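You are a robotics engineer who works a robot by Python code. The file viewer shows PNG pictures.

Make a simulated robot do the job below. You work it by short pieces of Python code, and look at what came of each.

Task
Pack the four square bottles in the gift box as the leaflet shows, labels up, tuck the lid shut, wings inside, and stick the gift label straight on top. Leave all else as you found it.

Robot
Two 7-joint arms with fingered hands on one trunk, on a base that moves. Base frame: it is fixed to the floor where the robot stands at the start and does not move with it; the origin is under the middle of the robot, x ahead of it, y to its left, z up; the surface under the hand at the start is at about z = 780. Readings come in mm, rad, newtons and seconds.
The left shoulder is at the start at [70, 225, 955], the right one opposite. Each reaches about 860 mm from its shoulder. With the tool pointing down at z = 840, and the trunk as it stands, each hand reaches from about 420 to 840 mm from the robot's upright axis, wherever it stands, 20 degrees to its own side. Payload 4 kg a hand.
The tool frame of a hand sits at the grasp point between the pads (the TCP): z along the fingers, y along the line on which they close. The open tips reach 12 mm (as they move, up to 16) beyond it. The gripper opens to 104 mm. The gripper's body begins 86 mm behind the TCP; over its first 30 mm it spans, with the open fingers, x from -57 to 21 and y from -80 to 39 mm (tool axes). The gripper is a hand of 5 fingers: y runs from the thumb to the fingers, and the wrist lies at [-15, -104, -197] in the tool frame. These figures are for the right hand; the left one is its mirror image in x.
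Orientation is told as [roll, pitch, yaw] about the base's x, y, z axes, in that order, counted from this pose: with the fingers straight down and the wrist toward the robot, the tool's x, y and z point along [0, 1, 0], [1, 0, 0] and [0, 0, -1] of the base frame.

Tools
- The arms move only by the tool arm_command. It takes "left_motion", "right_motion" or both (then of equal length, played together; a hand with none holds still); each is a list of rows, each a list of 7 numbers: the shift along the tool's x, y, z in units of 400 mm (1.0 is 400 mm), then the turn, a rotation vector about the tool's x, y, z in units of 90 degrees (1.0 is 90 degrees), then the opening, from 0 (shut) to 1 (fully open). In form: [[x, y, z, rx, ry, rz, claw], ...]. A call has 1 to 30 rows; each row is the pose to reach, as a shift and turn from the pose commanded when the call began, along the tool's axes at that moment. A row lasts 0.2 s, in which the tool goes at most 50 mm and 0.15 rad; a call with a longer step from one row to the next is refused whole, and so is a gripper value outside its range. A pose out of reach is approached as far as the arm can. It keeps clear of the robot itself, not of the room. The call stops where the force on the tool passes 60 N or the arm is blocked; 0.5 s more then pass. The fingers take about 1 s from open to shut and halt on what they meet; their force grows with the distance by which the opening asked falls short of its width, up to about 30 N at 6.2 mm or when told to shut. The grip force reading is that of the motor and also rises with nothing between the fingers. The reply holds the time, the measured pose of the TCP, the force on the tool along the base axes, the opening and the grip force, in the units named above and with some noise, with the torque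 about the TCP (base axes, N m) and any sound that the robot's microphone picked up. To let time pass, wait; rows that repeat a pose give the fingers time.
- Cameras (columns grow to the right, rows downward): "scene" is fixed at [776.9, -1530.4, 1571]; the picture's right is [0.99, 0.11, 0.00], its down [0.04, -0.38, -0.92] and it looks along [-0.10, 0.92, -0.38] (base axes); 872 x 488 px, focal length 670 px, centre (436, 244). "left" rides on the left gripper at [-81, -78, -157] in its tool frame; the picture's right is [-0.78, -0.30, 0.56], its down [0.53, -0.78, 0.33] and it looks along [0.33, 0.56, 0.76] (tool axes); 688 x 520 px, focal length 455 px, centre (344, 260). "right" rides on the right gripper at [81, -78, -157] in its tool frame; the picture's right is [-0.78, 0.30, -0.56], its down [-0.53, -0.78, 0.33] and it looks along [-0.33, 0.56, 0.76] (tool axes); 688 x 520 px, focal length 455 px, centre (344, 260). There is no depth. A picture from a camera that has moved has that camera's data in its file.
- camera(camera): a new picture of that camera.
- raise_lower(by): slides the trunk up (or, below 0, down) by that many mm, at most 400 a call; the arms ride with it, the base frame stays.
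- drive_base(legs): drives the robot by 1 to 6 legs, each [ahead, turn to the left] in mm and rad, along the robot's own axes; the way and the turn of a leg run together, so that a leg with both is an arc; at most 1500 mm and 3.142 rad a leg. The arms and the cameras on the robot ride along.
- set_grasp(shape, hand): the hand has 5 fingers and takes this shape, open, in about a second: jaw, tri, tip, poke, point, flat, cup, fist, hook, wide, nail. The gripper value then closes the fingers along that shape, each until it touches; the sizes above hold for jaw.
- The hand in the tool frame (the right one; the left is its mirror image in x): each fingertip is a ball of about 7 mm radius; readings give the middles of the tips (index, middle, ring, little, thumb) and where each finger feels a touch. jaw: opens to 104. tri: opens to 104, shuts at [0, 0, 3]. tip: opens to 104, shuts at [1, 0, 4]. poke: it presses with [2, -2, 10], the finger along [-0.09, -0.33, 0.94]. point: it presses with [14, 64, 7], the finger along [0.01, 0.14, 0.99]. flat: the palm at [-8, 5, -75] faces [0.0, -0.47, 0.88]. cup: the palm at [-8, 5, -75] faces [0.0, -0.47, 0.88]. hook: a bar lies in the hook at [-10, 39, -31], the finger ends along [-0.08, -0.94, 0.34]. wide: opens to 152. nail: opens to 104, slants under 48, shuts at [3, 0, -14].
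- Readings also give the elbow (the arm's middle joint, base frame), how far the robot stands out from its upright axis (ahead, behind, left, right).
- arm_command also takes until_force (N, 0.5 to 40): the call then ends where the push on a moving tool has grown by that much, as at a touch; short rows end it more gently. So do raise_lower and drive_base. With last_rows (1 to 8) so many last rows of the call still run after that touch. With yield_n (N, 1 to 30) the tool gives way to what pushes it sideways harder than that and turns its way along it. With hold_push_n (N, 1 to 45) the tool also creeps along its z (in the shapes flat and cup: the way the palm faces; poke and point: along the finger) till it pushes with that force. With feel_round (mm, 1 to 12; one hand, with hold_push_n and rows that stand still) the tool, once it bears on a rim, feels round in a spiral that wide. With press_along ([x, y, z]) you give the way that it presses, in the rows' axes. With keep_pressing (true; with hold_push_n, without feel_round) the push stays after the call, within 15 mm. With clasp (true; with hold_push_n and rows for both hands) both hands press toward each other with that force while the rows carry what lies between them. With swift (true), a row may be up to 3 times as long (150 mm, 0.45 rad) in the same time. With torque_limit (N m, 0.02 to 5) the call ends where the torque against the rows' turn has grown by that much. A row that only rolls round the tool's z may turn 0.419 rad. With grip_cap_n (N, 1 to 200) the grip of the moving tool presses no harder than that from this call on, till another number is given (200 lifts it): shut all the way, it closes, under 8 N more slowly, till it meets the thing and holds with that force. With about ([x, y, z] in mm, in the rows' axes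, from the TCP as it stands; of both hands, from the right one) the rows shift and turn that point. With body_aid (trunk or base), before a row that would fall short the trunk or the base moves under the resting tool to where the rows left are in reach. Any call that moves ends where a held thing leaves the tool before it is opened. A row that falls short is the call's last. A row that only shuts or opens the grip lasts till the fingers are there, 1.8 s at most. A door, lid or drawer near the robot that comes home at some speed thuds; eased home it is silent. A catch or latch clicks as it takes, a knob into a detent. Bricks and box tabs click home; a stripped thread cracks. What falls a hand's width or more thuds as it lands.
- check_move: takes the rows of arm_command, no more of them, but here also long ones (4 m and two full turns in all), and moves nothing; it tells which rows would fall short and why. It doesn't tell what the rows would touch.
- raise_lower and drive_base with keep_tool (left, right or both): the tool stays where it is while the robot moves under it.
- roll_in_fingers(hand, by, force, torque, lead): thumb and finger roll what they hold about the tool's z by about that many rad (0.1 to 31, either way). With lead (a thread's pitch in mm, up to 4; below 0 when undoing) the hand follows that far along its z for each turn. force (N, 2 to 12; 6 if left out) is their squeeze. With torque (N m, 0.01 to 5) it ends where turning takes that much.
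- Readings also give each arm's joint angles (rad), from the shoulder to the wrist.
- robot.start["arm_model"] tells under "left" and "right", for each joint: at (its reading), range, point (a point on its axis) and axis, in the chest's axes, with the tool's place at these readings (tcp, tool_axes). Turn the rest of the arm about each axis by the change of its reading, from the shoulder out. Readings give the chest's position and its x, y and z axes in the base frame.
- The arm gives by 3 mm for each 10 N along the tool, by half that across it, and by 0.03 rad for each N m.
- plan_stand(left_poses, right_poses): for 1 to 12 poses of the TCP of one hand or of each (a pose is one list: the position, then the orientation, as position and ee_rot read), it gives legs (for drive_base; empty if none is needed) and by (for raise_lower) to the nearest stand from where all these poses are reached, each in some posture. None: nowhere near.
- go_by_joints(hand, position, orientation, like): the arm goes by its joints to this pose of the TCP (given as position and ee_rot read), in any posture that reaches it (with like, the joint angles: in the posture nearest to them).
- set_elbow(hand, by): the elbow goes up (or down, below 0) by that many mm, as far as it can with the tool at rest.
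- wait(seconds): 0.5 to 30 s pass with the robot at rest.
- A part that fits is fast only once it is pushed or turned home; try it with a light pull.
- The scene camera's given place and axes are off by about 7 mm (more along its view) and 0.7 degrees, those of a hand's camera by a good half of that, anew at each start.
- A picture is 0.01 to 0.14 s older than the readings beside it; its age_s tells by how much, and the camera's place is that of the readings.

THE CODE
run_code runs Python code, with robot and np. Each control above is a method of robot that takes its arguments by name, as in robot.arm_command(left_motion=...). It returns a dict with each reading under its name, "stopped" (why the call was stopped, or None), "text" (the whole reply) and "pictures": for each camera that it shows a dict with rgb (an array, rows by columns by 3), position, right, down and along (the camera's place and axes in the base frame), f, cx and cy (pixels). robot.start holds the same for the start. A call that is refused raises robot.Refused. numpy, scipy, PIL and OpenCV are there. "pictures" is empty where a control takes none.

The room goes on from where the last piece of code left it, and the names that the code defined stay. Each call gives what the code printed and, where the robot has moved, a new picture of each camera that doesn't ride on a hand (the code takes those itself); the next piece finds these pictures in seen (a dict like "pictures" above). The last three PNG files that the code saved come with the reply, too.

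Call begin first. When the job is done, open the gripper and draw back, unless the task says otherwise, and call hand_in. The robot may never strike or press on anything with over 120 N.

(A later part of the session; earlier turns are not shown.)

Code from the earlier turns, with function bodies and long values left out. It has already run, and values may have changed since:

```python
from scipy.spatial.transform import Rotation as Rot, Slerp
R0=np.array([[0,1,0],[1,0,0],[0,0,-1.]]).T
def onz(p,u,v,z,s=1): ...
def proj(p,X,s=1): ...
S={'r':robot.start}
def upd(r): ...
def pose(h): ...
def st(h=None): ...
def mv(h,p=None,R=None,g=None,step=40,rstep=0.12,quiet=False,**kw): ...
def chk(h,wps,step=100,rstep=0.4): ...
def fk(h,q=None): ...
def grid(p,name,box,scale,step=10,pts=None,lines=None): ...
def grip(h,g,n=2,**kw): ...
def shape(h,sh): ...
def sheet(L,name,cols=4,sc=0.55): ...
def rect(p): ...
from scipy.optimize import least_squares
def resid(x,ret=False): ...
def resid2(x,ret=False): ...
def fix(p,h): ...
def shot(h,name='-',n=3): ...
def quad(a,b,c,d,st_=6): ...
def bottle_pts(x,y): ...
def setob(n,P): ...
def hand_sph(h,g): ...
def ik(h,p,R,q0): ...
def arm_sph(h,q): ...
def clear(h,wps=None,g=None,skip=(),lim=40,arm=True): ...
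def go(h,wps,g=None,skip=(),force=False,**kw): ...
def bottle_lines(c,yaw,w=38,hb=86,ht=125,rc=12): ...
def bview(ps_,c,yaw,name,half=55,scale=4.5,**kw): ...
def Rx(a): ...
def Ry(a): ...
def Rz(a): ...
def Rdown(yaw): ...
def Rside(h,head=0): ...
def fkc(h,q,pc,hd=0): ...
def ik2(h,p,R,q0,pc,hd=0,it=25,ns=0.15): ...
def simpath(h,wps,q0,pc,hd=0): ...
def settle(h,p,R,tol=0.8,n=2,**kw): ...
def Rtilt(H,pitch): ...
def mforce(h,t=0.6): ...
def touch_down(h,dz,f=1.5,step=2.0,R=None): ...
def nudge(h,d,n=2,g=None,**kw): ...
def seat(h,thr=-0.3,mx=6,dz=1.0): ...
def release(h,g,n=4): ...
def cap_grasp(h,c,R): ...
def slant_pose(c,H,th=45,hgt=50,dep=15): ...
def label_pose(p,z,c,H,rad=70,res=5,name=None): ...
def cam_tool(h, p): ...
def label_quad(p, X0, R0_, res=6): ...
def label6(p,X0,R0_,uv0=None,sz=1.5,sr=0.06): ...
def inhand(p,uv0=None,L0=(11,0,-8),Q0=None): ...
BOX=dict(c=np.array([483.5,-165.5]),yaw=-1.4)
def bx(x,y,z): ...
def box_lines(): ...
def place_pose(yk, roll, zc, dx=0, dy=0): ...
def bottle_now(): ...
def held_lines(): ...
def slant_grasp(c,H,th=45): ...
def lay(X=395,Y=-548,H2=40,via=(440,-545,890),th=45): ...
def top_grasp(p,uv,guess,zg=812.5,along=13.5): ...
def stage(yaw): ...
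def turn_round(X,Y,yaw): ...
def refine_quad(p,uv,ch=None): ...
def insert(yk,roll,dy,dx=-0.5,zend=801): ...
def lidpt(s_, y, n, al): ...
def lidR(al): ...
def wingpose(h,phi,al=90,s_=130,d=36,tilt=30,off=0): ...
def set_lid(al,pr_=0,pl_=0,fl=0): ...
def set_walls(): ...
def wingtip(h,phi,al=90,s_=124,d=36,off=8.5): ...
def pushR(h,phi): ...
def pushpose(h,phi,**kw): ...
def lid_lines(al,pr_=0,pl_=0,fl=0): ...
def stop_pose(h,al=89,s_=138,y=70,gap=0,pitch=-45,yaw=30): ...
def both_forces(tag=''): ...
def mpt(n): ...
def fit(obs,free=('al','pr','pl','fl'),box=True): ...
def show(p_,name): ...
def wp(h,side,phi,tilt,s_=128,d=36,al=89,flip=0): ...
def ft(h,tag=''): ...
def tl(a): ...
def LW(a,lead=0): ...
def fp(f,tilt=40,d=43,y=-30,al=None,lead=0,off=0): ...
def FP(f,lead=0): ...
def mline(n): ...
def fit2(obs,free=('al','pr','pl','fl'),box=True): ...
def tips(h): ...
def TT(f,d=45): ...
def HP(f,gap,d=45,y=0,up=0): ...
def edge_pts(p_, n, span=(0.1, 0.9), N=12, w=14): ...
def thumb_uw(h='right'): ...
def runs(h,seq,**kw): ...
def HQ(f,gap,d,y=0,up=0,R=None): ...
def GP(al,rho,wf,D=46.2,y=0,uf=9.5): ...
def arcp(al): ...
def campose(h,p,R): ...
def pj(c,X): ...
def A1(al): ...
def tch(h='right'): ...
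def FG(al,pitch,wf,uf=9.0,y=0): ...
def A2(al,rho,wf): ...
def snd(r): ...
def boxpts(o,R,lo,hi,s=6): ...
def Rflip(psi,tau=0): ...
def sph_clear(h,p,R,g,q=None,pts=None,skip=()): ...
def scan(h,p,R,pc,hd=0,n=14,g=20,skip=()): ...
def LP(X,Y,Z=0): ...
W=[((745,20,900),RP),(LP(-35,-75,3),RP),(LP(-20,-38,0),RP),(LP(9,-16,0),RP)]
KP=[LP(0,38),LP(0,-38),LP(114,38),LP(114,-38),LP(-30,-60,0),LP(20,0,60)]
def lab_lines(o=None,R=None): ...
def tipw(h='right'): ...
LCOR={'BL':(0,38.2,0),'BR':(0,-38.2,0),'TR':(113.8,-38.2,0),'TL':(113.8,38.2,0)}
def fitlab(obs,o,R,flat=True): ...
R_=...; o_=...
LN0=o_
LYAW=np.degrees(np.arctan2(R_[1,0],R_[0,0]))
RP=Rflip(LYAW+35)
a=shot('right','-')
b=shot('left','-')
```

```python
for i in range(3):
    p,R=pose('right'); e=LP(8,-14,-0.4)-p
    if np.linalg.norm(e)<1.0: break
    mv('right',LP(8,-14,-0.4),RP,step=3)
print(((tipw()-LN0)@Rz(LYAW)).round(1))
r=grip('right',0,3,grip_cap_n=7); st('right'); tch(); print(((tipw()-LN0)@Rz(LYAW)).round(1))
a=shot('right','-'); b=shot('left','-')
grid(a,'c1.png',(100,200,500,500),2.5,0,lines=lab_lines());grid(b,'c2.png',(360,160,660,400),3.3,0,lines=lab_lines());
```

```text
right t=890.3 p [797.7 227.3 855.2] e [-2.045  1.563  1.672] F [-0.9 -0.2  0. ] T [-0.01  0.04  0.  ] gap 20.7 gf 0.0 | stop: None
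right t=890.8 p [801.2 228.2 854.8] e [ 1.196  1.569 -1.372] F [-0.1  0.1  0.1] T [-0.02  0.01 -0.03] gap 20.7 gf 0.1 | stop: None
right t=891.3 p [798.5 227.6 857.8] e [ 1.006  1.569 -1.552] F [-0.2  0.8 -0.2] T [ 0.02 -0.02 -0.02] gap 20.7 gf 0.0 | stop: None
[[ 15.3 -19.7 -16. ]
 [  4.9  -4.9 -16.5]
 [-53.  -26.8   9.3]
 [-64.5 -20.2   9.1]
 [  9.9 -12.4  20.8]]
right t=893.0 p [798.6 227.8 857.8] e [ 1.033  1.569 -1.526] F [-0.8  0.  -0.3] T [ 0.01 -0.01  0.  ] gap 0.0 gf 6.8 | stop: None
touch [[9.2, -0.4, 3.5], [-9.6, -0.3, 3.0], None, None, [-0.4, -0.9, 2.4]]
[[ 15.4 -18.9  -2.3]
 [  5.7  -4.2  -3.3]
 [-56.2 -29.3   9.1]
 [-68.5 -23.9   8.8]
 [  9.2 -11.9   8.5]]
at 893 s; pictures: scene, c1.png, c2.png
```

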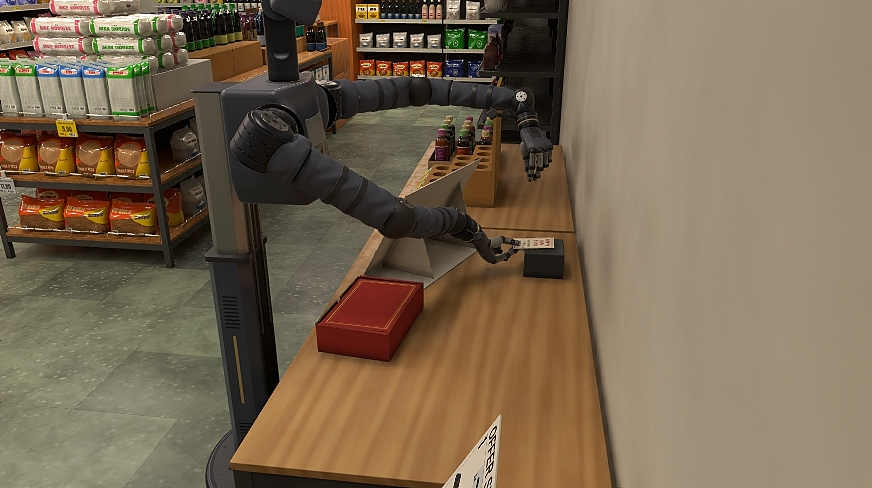

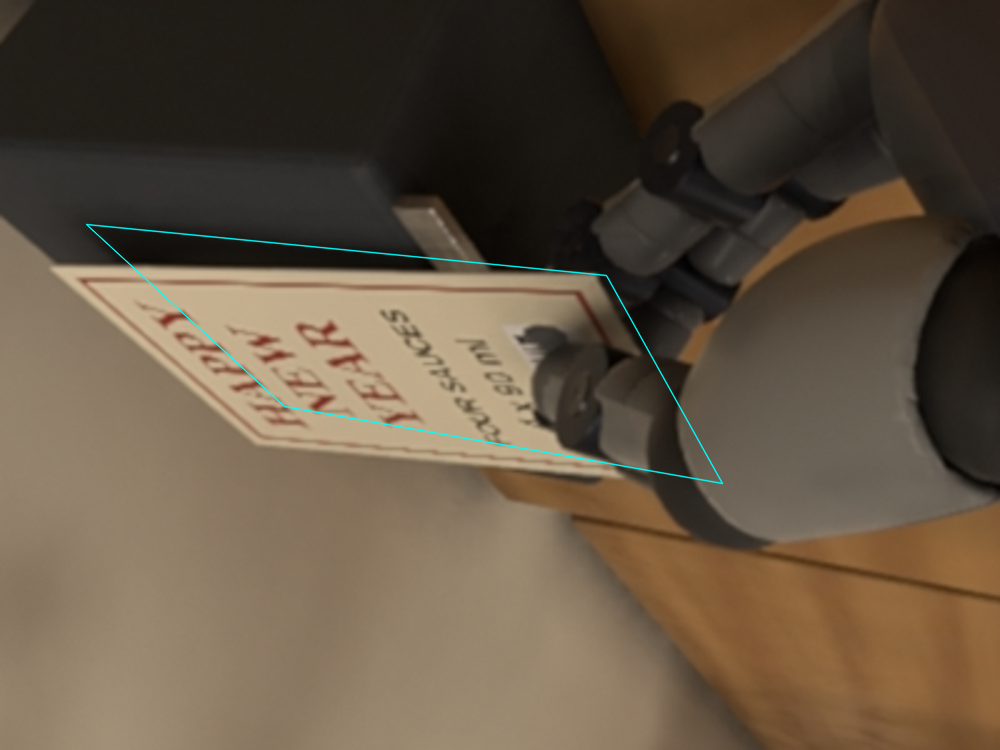

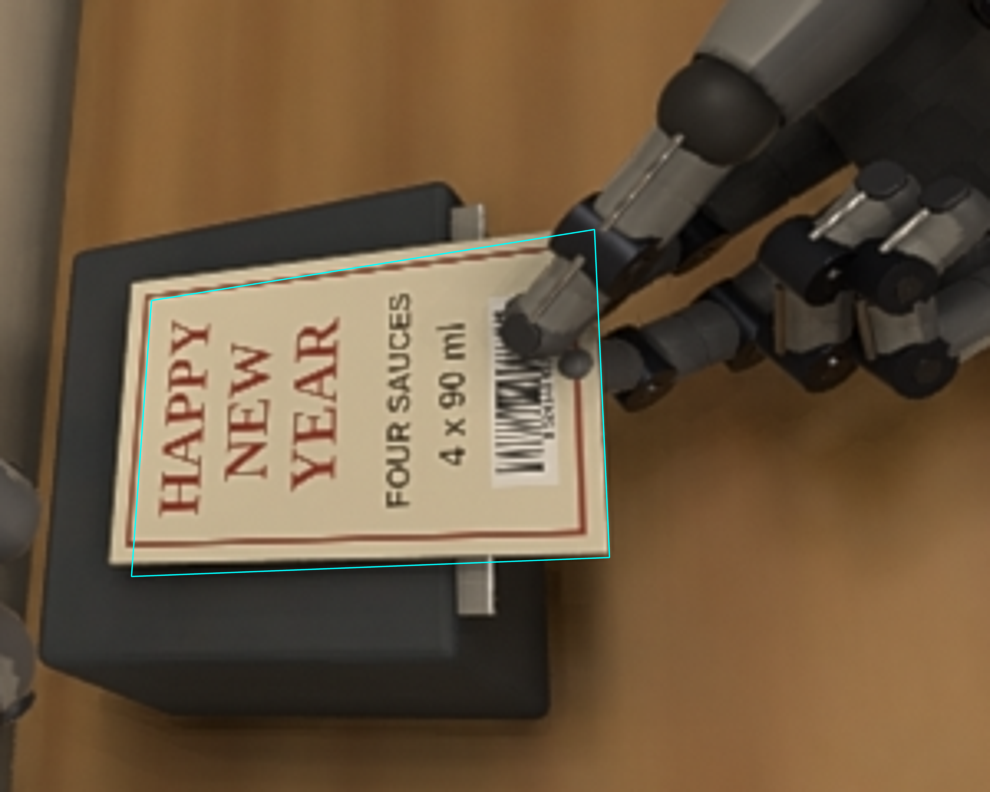

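```python
p,R=pose('right')
r=mv('right',p+[0,0,15],R,step=4,until_force=5); tch()
r=mv('right',p+[-5,-15,45],R,step=8); tch()
a=shot('right','c1.png'); b=shot('left','c2.png')
```

```text
right t=894.4 p [798.3 227.4 870.1] e [ 1.2    1.57  -1.357] F [ 0.3 -0.1 -0.4] T [ 0.   -0.05  0.03] gap 0.0 gf 7.0 | stop: None
touch [[8.3, -1.8, 3.4], [-8.7, 0.1, 3.5], None, None, [-0.1, -1.3, 2.9]]
right t=895.7 p [793.3 213.2 903.1] e [ 0.909  1.568 -1.649] F [-0.9 -0.6 -0.2] T [-0.02 -0.02  0.01] gap 0.0 gf 7.0 | stop: None
touch [[8.8, -0.6, 4.0], [-8.5, 0.3, 3.2], None, None, [0.2, -0.2, 3.6]]
at 896 s; pictures: scene, c1.png, c2.png
```

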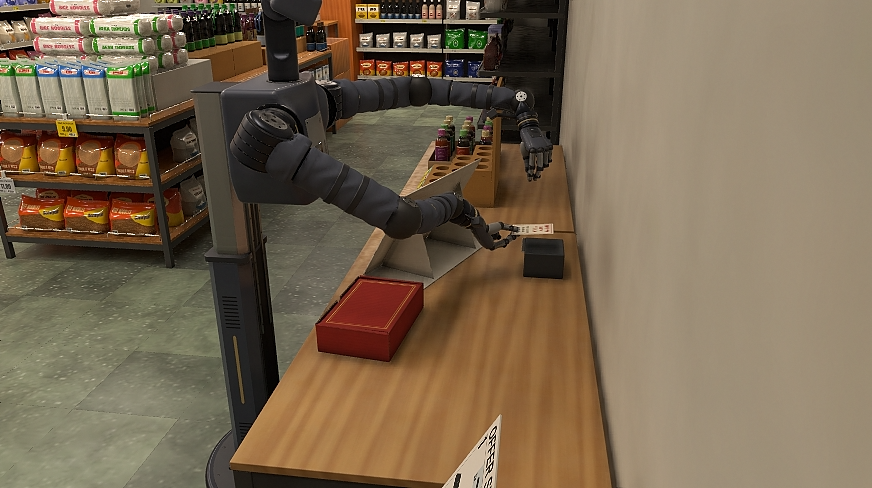

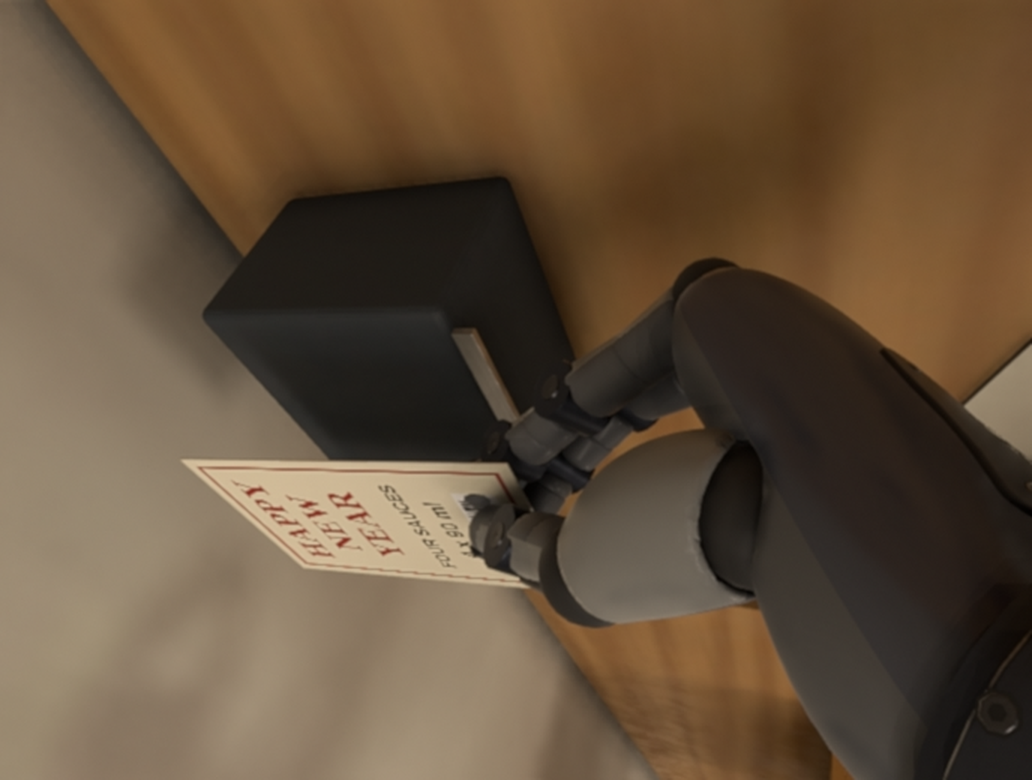

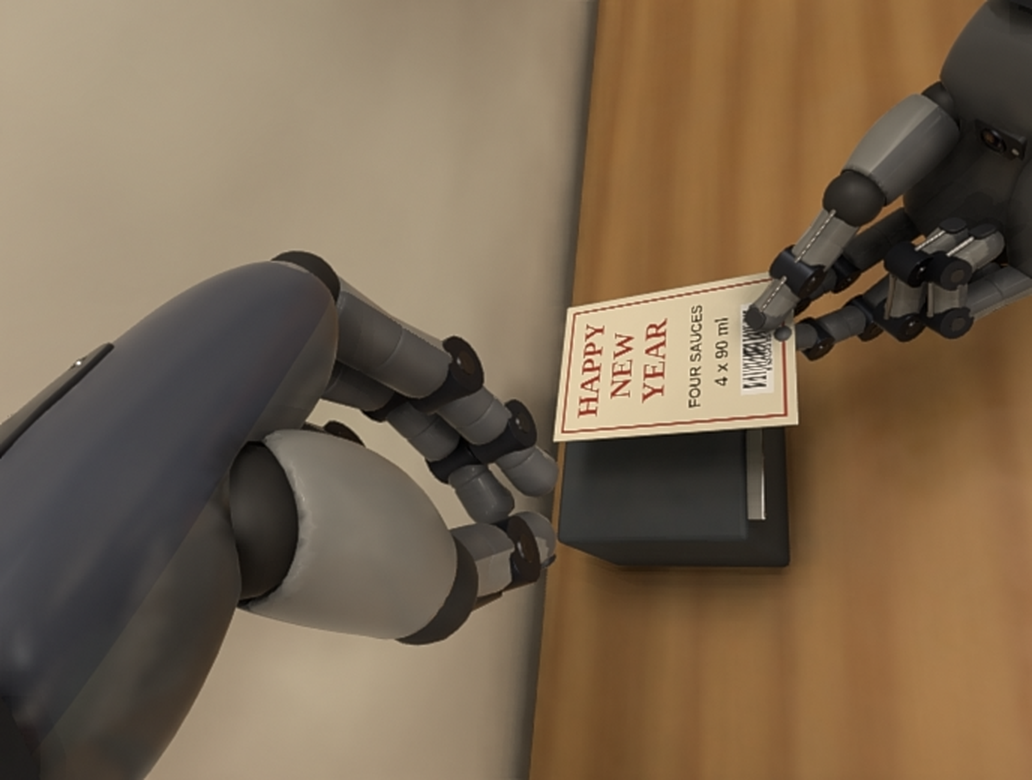

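```python
o_,R_=fitlab([(a,'TR',182,460),(a,'BR',508,463),(a,'TL',304,569),(b,'TR',569,307),(b,'BL',798,425),(b,'TL',553,441)],LN0+[-5,-15,45],Rz(LYAW),flat=False)
p,R=pose('right'); LH=(R.T@(o_-p),R.T@R_); print(LH[0].round(1))
print('tips in label frame',((tipw()-o_)@R_).round(1))
W=[((770,120,920),RP),((750,0,950),RP),((760,-130,980),RP)]
clear('right',W,lim=90)
r=go('right',W,step=20); tch()
W=[((830,280,1110),Rz(-50)@Ry(-5)@R0),((760,200,1160),Rz(-50)@Ry(-5)@R0)]
clear('left',W,lim=100); r=go('left',W)
a=shot('right','c1.png')
```

```text
label o [786.1 226.9 904. ] ypr [-1.9 -5.1  1.1] res [1.5 0.6 0.4 0.9 0.1 0.6]
[-15.3  -0.9   1.5]
tips in label frame [[ 15.2 -18.2  -5.9]
 [  5.5  -3.6  -6.4]
 [-60.6 -29.7   9.4]
 [-70.9 -24.1  11.5]
 [ 10.1 -11.    5.2]]
clear: {('hand', 'easel'): (52.7, 'wp', 0, 'sph', 23), ('hand', 'table'): (86.4, 'wp', 0, 'sph', 11), ('hand', 'disp'): (39.5, 'wp', 0, 'sph', 1), ('arm', 'easel'): (46.4, 'wp', 0, 'sph', 23)} ikerr 0.0 elbow [ 446. -488. 1170.] q [ 1.17  0.98 -1.65  2.06  0.36 -0.64 -2.08]
right t=900.0 p [ 758.  -130.7  981.5] e [ 0.779  1.567 -1.786] F [-0.2  0.  -0.6] T [0.02 0.03 0.01] gap 0.0 gf 6.6 | stop: None
clear: {} ikerr 0.0 elbow [ 445. -489. 1172.] q [ 1.17  0.99 -1.66  2.07  0.36 -0.64 -2.08]
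touch [[9.0, -1.1, 4.5], [-9.5, 0.1, 3.3], None, None, [-0.8, -0.7, 3.1]]
clear: {('hand', 'wall'): (90.1, 'wp', 0, 'sph', 11)} ikerr 0.0 elbow [ 449.  491. 1314.] q [ 1.92  0.99 -1.74  1.72  1.9  -0.94 -0.19]
left t=902.2 p [ 760.3  198.  1161.9] e [-0.006 -0.091 -0.874] F [-0.3  0.6 -0.3] T [0.03 0.03 0.02] gap 2.5 gf 0.0 | stop: None
clear: {} ikerr 0.0 elbow [ 448.  490. 1316.] q [ 1.94  0.99 -1.76  1.71  1.92 -0.94 -0.2 ]
at 902 s; pictures: scene, c1.png
```

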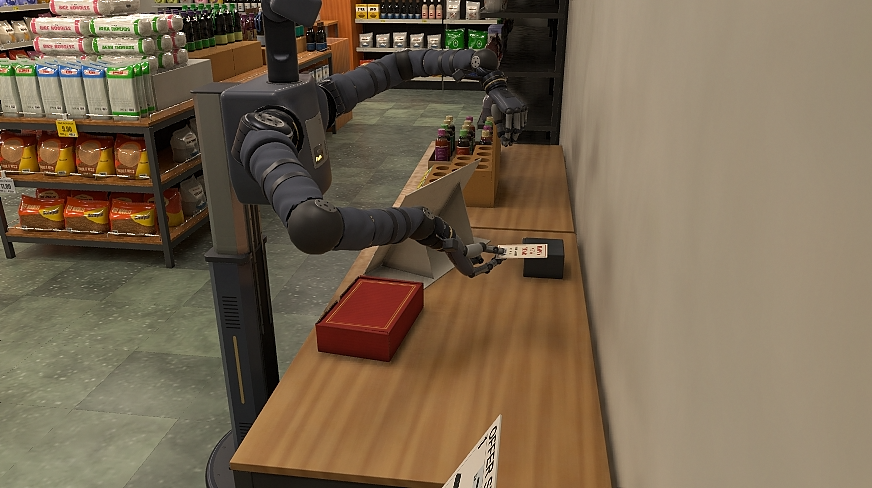

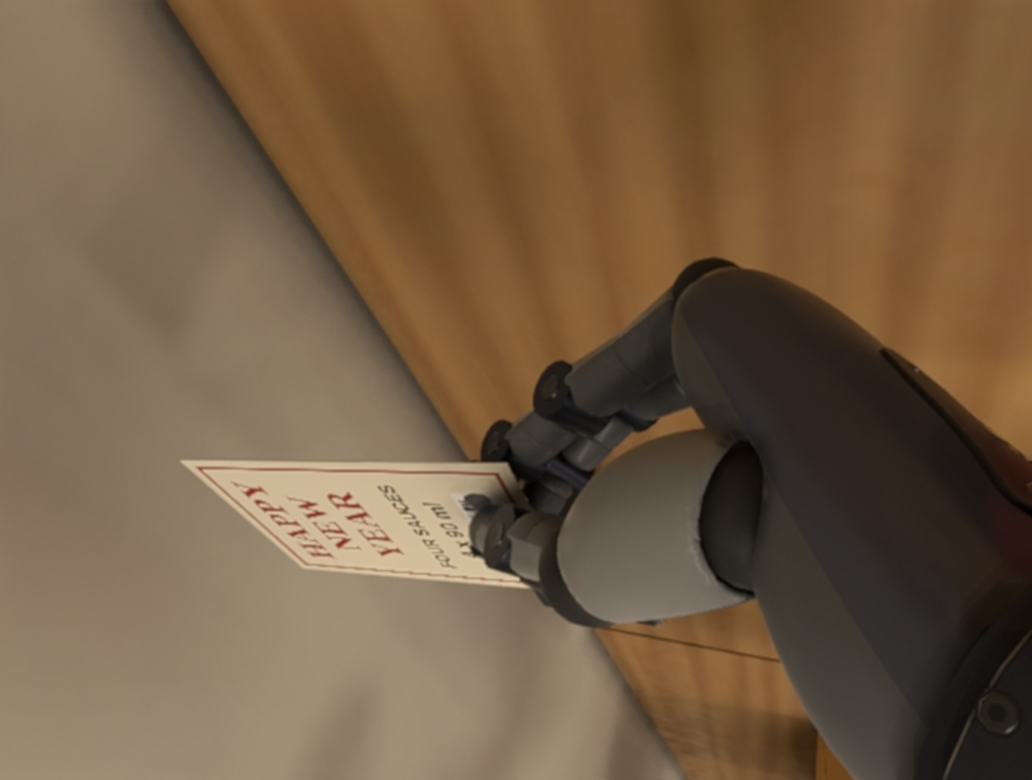

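```python
r=upd(robot.raise_lower(by=90)); print(r['stopped'],r['chest position'])
r=upd(robot.drive_base(legs=[[-170,0]])); print(r['stopped'],r['robot x, y, heading']); st('right'); st('left'); tch()
KP=[bx(-89,134,850),bx(-89,-134,850),bx(80,134,850),bx(80,-134,850),bx(-60,0,885),bx(53,38,850),bx(53,-38,850)]
for P,R in [((500,-40,1080),Rz(-60)@R0),((520,-40,1060),Rz(-60)@Ry(0)@R0),((520,-20,1100),Rz(-60)@Ry(0)@R0)]:
    c=campose('left',np.array(P,float),R);print(P,c['position'].round(),[tuple(map(int,pj(c,X))) for X in KP])
    W=[((540,40,1200),R),(P,R)]
    print(chk('left',W).split('\n')[0]);clear('left',W,lim=100)
def labpose(tilt,h,dX=0,dY=0,dyaw=0,roll=0):
    # hand pose that puts the label's far edge h above its final line on the lid, tilted
    Rl=Rz(BOX['yaw']+dyaw)@Ry(tilt)@Rx(roll); far=bx(LCX+56.9+dX,LCY+dY,ZL+h); o=far-Rl@np.array([113.8,0,0])
    R=Rl@LH[1].T; return o-R@LH[0],R
LCX,LCY,ZL=-3.5,0,850
W=[labpose(10,110,60),labpose(17,50),labpose(17,0)]
print(chk('right',W)); clear('right',W,lim=60,g=0)
```

```text
None [193.4, 0.6, 1341.9]
None [22.2, -1.3, -0.005]
right t=905.9 p [ 590.4 -132.4 1072. ] e [ 0.946  1.568 -1.623] F [-0.3 -0.7  0.1] T [0.   0.03 0.02] gap 0.0 gf 7.1 | stop: None
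left t=905.9 p [ 593.2  197.3 1251.9] e [-0.006 -0.091 -0.876] F [ 0.9 -0.2 -0.7] T [-0.01  0.01  0.  ] gap 2.5 gf 0.2 | stop: None
touch [[9.1, -1.8, 4.7], [-9.5, 0.6, 2.9], None, None, [0.1, -1.3, 2.0]]
(500, -40, 1080) [ 391.  -13. 1237.] [(993, 709), (1040, 173), (640, 605), (724, 203), (942, 387), (716, 453), (739, 335)]
every row is in reach
clear: {} ikerr 0.0 elbow [ 402.  347. 1374.] q [ 1.71  0.44 -1.93  1.9   1.22 -0.68  0.62]
(520, -40, 1060) [ 411.  -13. 1217.] [(1054, 720), (1093, 140), (659, 606), (745, 179), (993, 368), (739, 443), (763, 318)]
every row is in reach
clear: {('hand', 'easel'): (93.7, 'wp', 9, 'sph', 15)} ikerr 0.0 elbow [ 406.  341. 1362.] q [ 1.67  0.42 -1.95  1.81  1.24 -0.63  0.54]
(520, -20, 1100) [ 411.    7. 1257.] [(1045, 668), (1082, 154), (688, 577), (763, 188), (991, 359), (761, 429), (781, 315)]
every row is in reach
clear: {('hand', 'easel'): (95.1, 'wp', 9, 'sph', 15)} ikerr 0.0 elbow [ 394.  362. 1387.] q [ 1.75  0.49 -1.92  1.87  1.37 -0.67  0.46]
every row is in reach
right fingertips at the last pose, as now bent (base frame): [[424.0, -160.0, 872.0], [417.0, -144.0, 874.0], [355.0, -161.0, 909.0], [346.0, -154.0, 913.0], [424.0, -153.0, 884.0]]
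clear: {('hand', 'lid'): (6.3, 'wp', 10, 'sph', 1), ('hand', 'walls'): (7.3, 'wp', 10, 'sph', 2)} ikerr 0.0 elbow [ 216. -496. 1194.] q [ 0.71  1.02 -1.74  2.1   0.06 -0.67 -1.78]
at 906 s; pictures: scene
```

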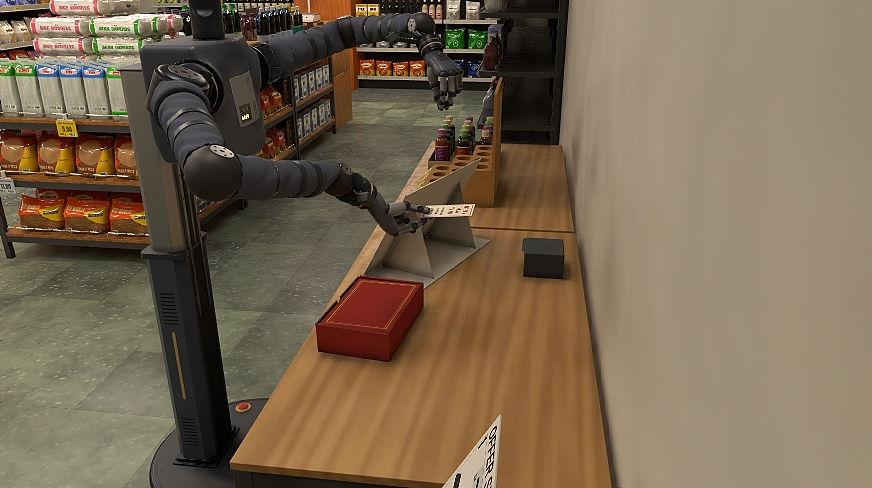

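```python
r=go('right',W[:2],step=20,rstep=0.06); tch()
R=Rz(-60)@R0
W=[((540,40,1200),R),((470,-40,1080),R)]
r=go('left',W)
a=shot('right','c1.png'); b=shot('left','c2.png')
```

```text
right t=908.8 p [ 418.4 -153.7  929.8] e [-0.562  1.183  3.045] F [0.2 0.9 0.4] T [ 0.   -0.01  0.01] gap 0.0 gf 7.1 | stop: None
clear: {} ikerr 0.0 elbow [ 215. -508. 1218.] q [ 0.8   1.09 -1.73  2.24  0.18 -0.75 -1.84]
touch [[8.7, -0.6, 4.1], [-9.7, -0.2, 3.4], None, None, [-0.5, -0.8, 2.3]]
left t=911.9 p [ 472.5  -38.8 1078.5] e [ 0.002 -0.002 -1.048] F [0.  0.  0.1] T [0.01 0.02 0.01] gap 2.5 gf 0.2 | stop: None
clear: {} ikerr 0.0 elbow [ 400.  351. 1376.] q [ 1.72  0.45 -1.94  2.    1.12 -0.7   0.74]
at 912 s; pictures: scene, c1.png, c2.png
```

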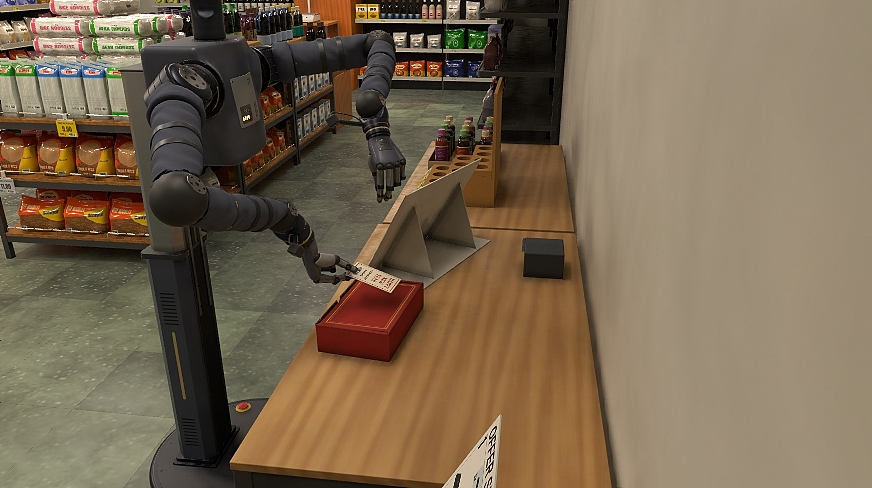

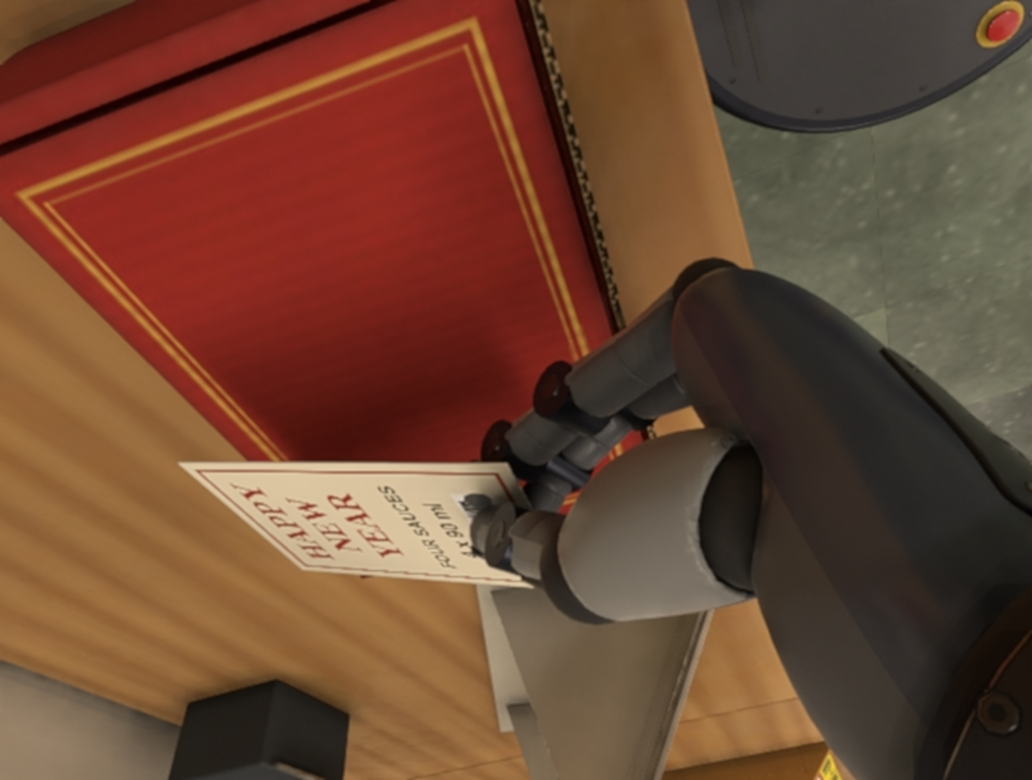

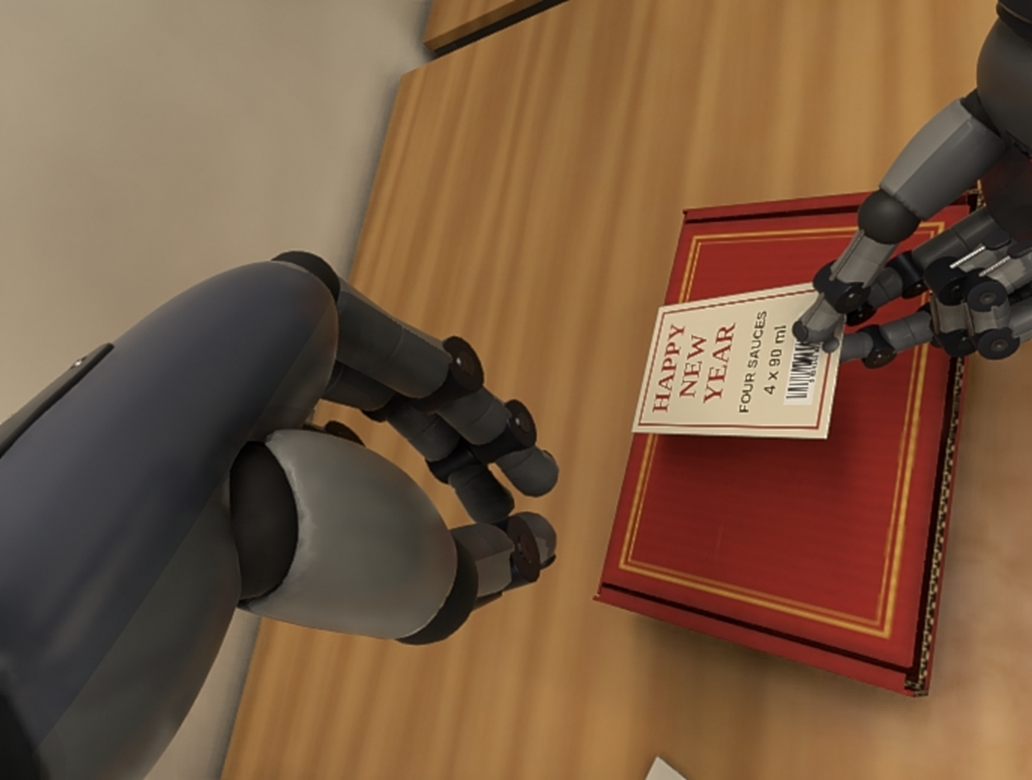

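```python
def fitframe(obs):
    sg={'BR':(1,-1),'FR':(-1,-1),'FL':(-1,1),'BL':(1,1)}
    def P_(x,n): 
        s=sg[n]; return np.array([x[0],x[1],x[2]])+Rz(x[3])@np.array([s[0]*x[4],s[1]*x[5],s[0]*x[4]*0.012])
    f=lambda x:np.ravel([proj(p_,P_(x,n))-np.array([u,v])/1.5 for p_,n,u,v in obs])
    so=least_squares(f,[465,-148,850,-8.7,70,110]); print('frame',so.x.round(1),'res',np.linalg.norm(so.fun.reshape(-1,2),axis=1).round(1)); return so.x
FR=fitframe([(a,'BR',17,194),(a,'FR',476,17),(b,'BR',693,236),(b,'FR',944,223),(b,'FL',890,638),(b,'BL',619,568)])
p,R=pose('right')
o_,R_=fitlab([(a,'TR',179,463),(a,'BR',508,464),(a,'TL',304,570),(b,'TR',660,306),(b,'TL',632,432),(b,'BL',827,438)],p+R@LH[0],R@LH[1],flat=False)
LH=(R.T@(o_-p),R.T@R_); print(LH[0].round(1))
print(bx(-3.5,0,850))
# direction of the frame and of the label in the left picture alone
fr=[onz(b,u,v,FR[2],1.5) for u,v in ((693,236),(944,223),(890,638),(619,568))]
print([np.round(x,1) for x in fr]); print([round(np.degrees(np.arctan2(*(fr[i]-fr[j])[1::-1])),1) for i,j in ((0,1),(3,2),(3,0),(2,1))])
```

```text
frame [ 464.1 -148.   848.2   -8.6   72.9  112.1] res [0.6 0.3 1.4 1.4 0.2 0.1]
label o [ 413.3 -138.7  933.1] ypr [-8.8 16.7 -0.8] res [0.5 0.4 0.6 0.7 0.4 0.3]
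[-16.3  -0.6   0.9]
[ 464.957 -147.793  850.   ]
[array([ 519. , -271.5,  848.2]), array([ 375.1, -246.1,  848.2]), array([408.5, -26.2, 848.2]), array([553.2, -48. , 848.2])]
[np.float64(-10.0), np.float64(-8.6), np.float64(81.3), np.float64(81.4)]
at 912 s; pictures: none, as the robot has not moved
```

```python
BOX['yaw']=-8.6; BOX['c']=FR[:2]+Rz(-8.6)[:2,:2]@np.array([3.5,0]); LCX,LCY,ZL=-3.5,0,849.5
set_lid(-0.6,91,91,90); set_walls()
r=go('right',[labpose(17,20),labpose(17,6)],step=6,until_force=3); tch()
settle('right',*labpose(17,6)); st('right'); print(labpose(17,6)[0])
def lab_now():
    p,R=pose('right'); return p+R@LH[0],R@LH[1]
def lab_rep(o,R):
    Rb=Rz(BOX['yaw']); c0=bx(LCX,LCY,ZL)
    print('corners in lid frame',{k:(Rb.T@(o+R@np.array(v,float)-c0)).round(1).tolist() for k,v in LCOR.items()},'ypr',Rot.from_matrix(Rb.T@R).as_euler('ZYX',degrees=True).round(2))
lab_rep(*lab_now())
tgt=lab_lines(bx(LCX-56.9,0,849),Rz(BOX['yaw']))
a=shot('right','-'); b=shot('left','-')
grid(a,'c1.png',(0,100,500,480),2,0,lines=lab_lines(*lab_now())+tgt);grid(b,'c2.png',(380,110,688,480),2.6,0,lines=lab_lines(*lab_now())+tgt);
```

```text
right t=914.2 p [ 419.2 -156.9  884.1] e [-0.607  1.179  3.005] F [-0.2 -0.1 -0.2] T [-0.03  0.01  0.02] gap 0.0 gf 7.0 | stop: None
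clear: {('hand', 'lid'): (10.6, 'wp', 0, 'sph', 1), ('hand', 'walls'): (11.7, 'wp', 0, 'sph', 2)} ikerr 0.0 elbow [ 212. -500. 1196.] q [ 0.71  1.04 -1.72  2.11  0.08 -0.65 -1.79]
touch [[7.7, -0.6, 3.9], [-8.4, 0.3, 3.1], None, None, [-0.1, -0.7, 3.2]]
right t=915.2 p [ 418.8 -155.5  886.5] e [-0.608  1.179  3.004] F [-0.1 -0.2 -0.2] T [-0.01 -0.01 -0.01] gap 0.0 gf 7.3 | stop: None
[ 418.345 -155.036  884.997]
corners in lid frame {'BL': [-51.5, 37.8, 40.9], 'BR': [-51.4, -38.6, 40.7], 'TR': [57.5, -38.3, 7.6], 'TL': [57.4, 38.1, 7.9]} ypr [ 0.19 16.88  0.21]
at 915 s; pictures: scene, c1.png, c2.png
```

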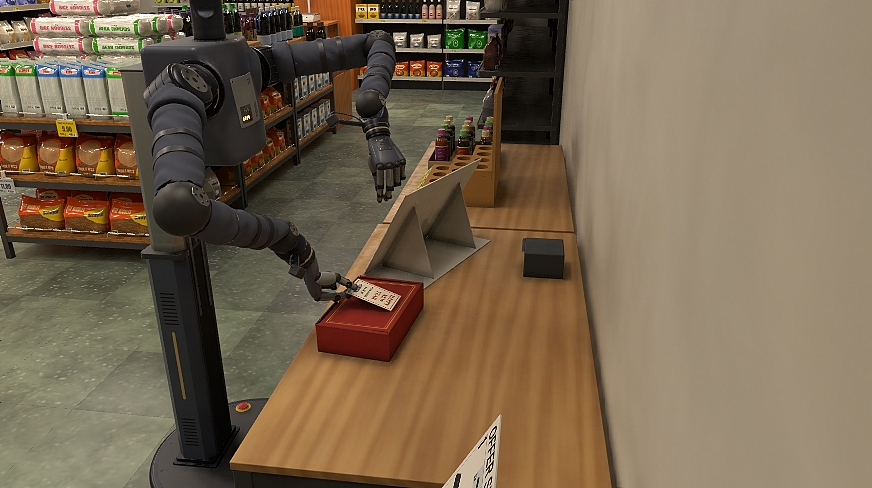

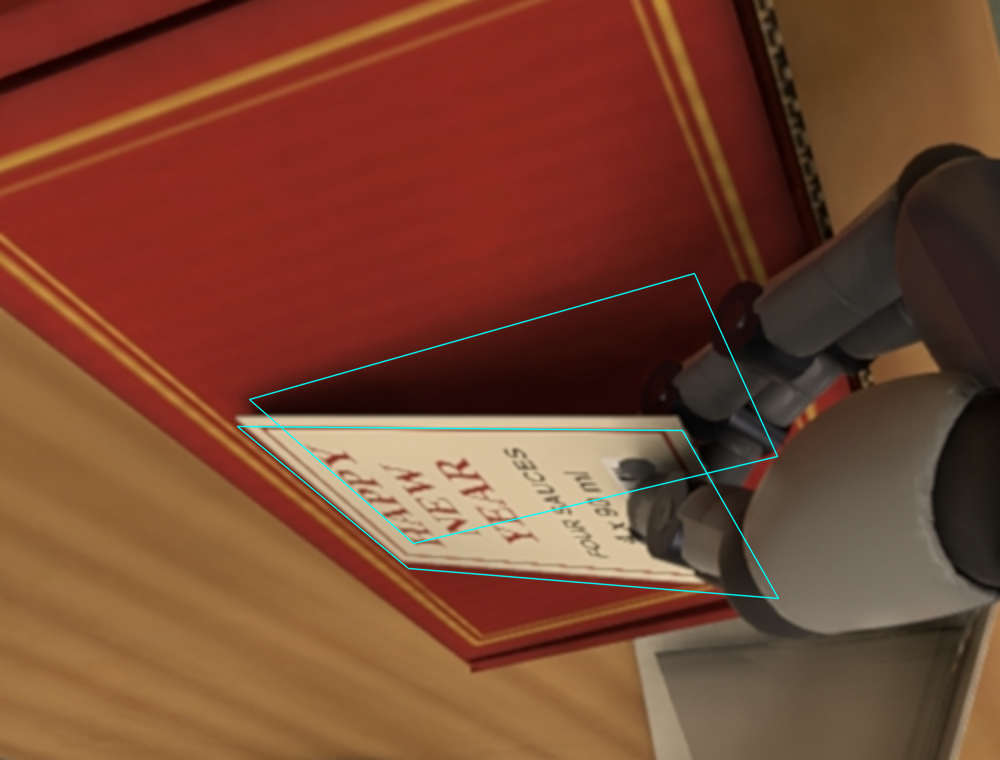

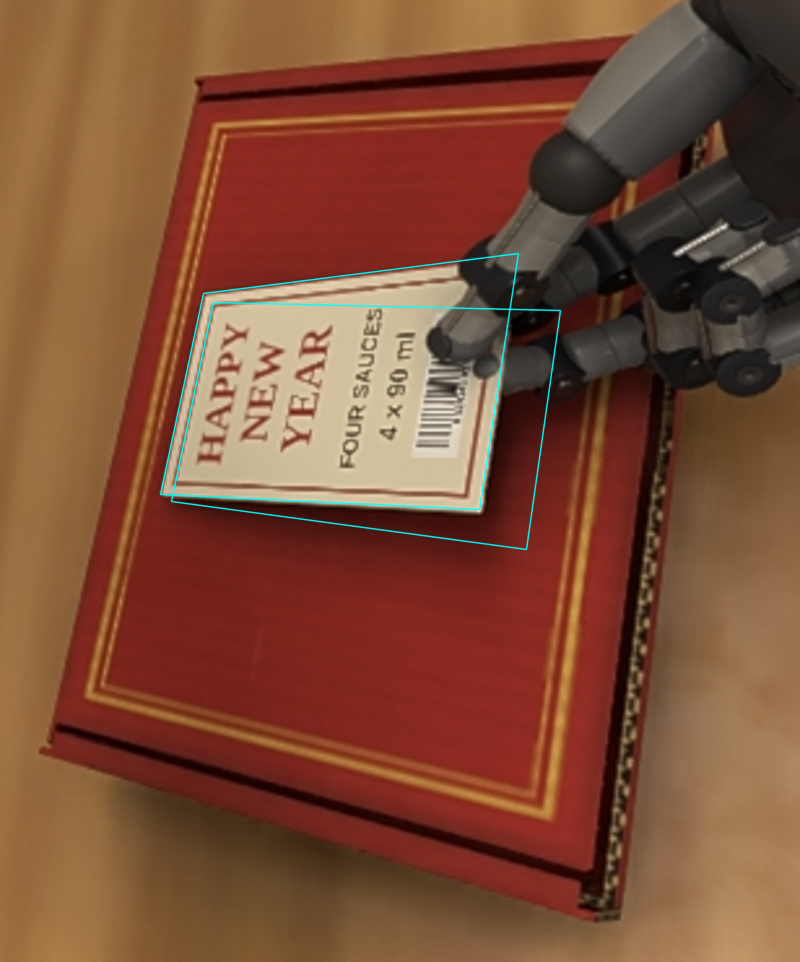

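```python
def sphs(h,p=None,R=None,g=0):
    if p is None: p,R=pose(h)
    Hs=hand_sph(h,g); return np.c_[p+Hs[:,:3]@R.T,Hs[:,3]]
def hh(pl,Rl,pr=None,Rr=None):
    A=sphs('left',pl,Rl);B=np.vstack([sphs('right',pr,Rr),arm_sph('right',np.array(S['r']['right_joint angles']))])
    D=np.linalg.norm(A[:,None,:3]-B[None,:,:3],axis=2)-A[:,None,3]-B[None,:,3]; i=np.unravel_index(D.argmin(),D.shape); return round(D.min()),i
RL=Rz(-62)@R0
PIN=bx(LCX+56.9-9,2,ZL+3+11.5)
print(hh(PIN,RL),hh(PIN+[0,0,60],RL))
W=[((490,-110,1020),RL),(PIN+[0,0,80],RL),(PIN+[0,0,22],RL)]
print(chk('left',W+[(PIN-[0,0,8],RL)])); clear('left',W+[(PIN,RL)],lim=80)
```

```text
(59, (np.int64(17), np.int64(15))) (75, (np.int64(0), np.int64(15)))
every row is in reach
left fingertips at the last pose, as now bent (base frame): [[505.0, -165.0, 852.0], [521.0, -156.0, 852.0], [528.0, -135.0, 911.0], [537.0, -129.0, 918.0], [505.0, -145.0, 853.0]]
clear: {('hand', 'lid'): (3.4, 'wp', 10, 'sph', 4), ('arm', 'easel'): (52.0, 'wp', 10, 'sph', 20), ('hand', 'table'): (73.0, 'wp', 10, 'sph', 4)} ikerr 0.0 elbow [ 406.  200. 1226.] q [ 1.25 -0.02 -2.06  1.23  0.97 -0.43  0.63]
at 915 s; pictures: scene
```

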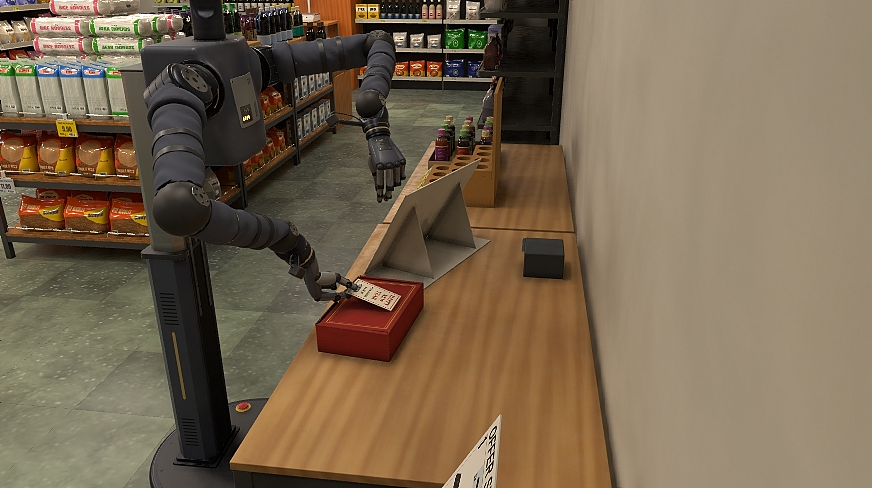

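```python
r=go('left',W,step=20); st('right'); lab_rep(*lab_now())
a=shot('right','-'); b=shot('left','-')
grid(a,'c1.png',(0,100,500,520),2,0,lines=lab_lines(*lab_now())+tgt);grid(b,'c2.png',(0,0,688,520),1.5,0,lines=lab_lines(*lab_now())+tgt);
```

```text
left t=918.2 p [ 511.1 -152.9  887.3] e [ 0.     0.005 -1.078] F [ 0.  -0.2  1. ] T [-0.03  0.   -0.02] gap 2.5 gf 0.1 | stop: None
clear: {('hand', 'lid'): (26.6, 'wp', 0, 'sph', 4)} ikerr 0.0 elbow [ 412.  204. 1243.] q [ 1.3  -0.   -2.05  1.29  0.98 -0.47  0.66]
right t=918.2 p [ 419.  -155.6  886.2] e [-0.602  1.17   3.011] F [ 0.  -0.5 -0.4] T [ 0.02 -0.01 -0.02] gap 0.0 gf 6.8 | stop: None
corners in lid frame {'BL': [-51.4, 37.7, 40.6], 'BR': [-51.1, -38.7, 40.5], 'TR': [57.5, -38.3, 6.5], 'TL': [57.2, 38.1, 6.6]} ypr [ 0.23 17.39  0.07]
at 918 s; pictures: scene, c1.png, c2.png
```

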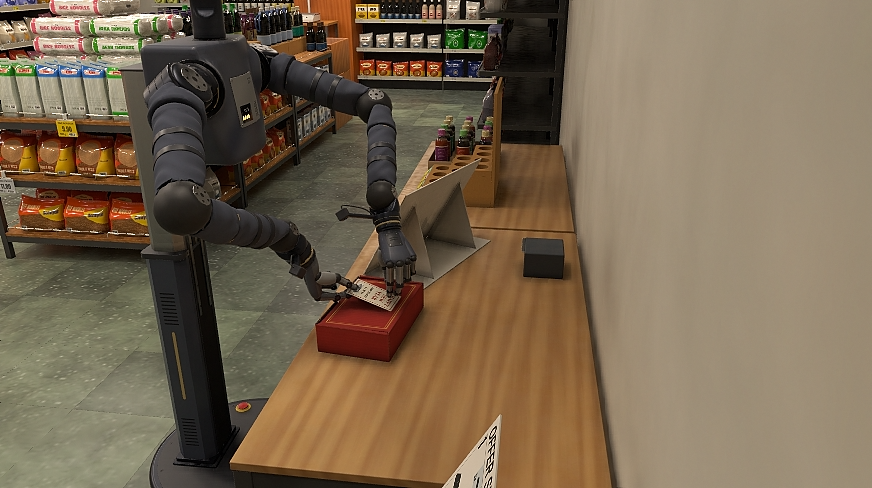

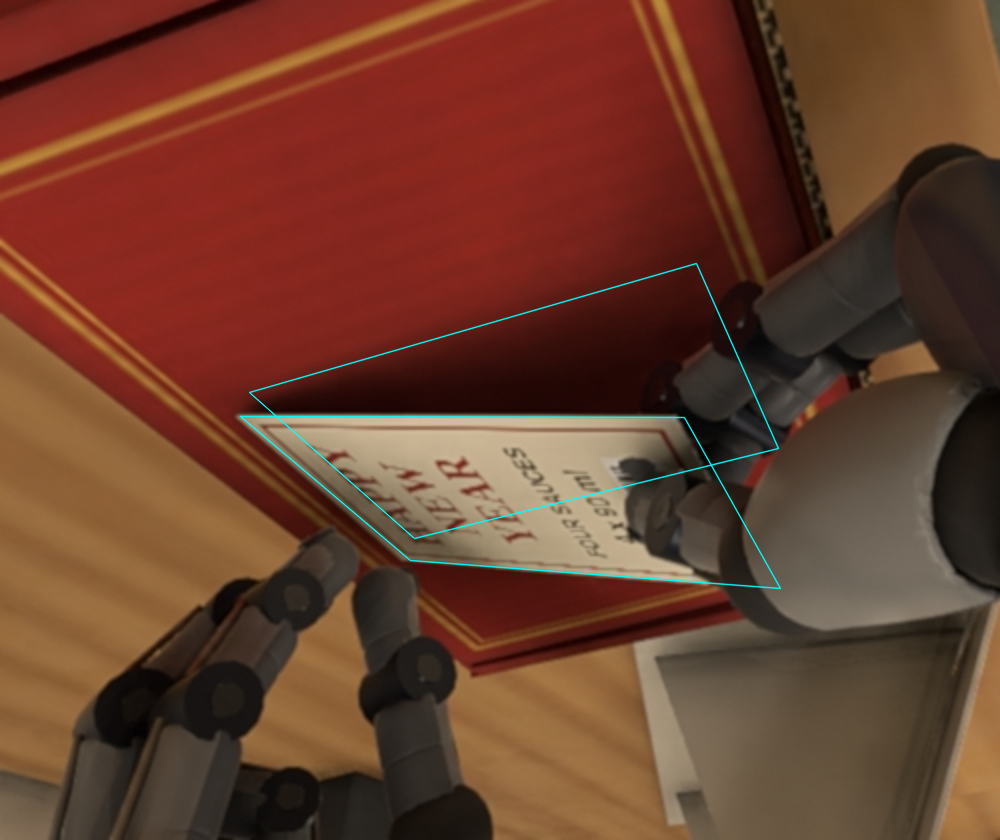

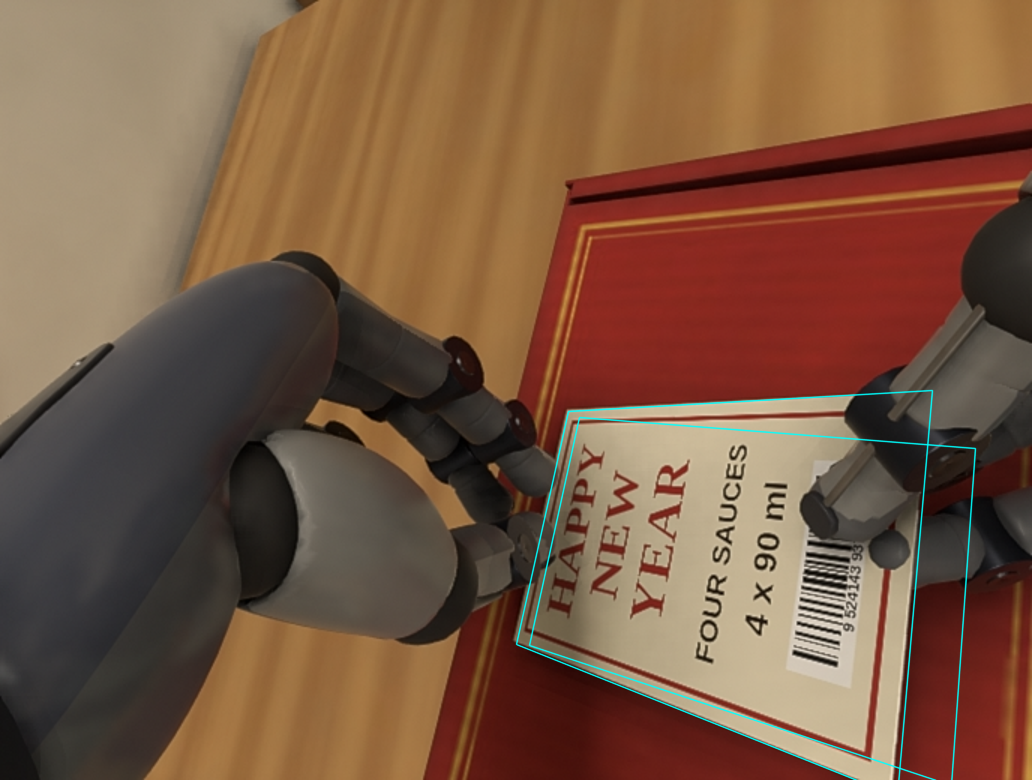

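```python
r=mv('right',*labpose(17,-0.8),step=1.5,until_force=3); snd(r); tch(); lab_rep(*lab_now())
a=shot('right','-'); b=shot('left','-')
grid(a,'c1.png',(0,100,500,520),2,0,lines=lab_lines(*lab_now())+tgt);grid(b,'c2.png',(0,0,688,520),1.5,0,lines=lab_lines(*lab_now())+tgt);
```

```text
right t=919.7 p [ 417.5 -154.3  879.4] e [-0.61   1.179  2.992] F [0.  0.6 1.7] T [ 0.01  0.07 -0.02] gap 0.0 gf 6.9 | stop: None
touch [[10.1, -1.1, 4.7], [-8.6, 0.1, 2.6], None, None, [-0.1, -1.0, 3.1]]
corners in lid frame {'BL': [-52.5, 38.8, 33.9], 'BR': [-53.1, -37.6, 33.6], 'TR': [55.8, -38.3, 0.5], 'TL': [56.4, 38.1, 0.8]} ypr [-0.38 16.88  0.26]
at 920 s; pictures: scene, c1.png, c2.png
```

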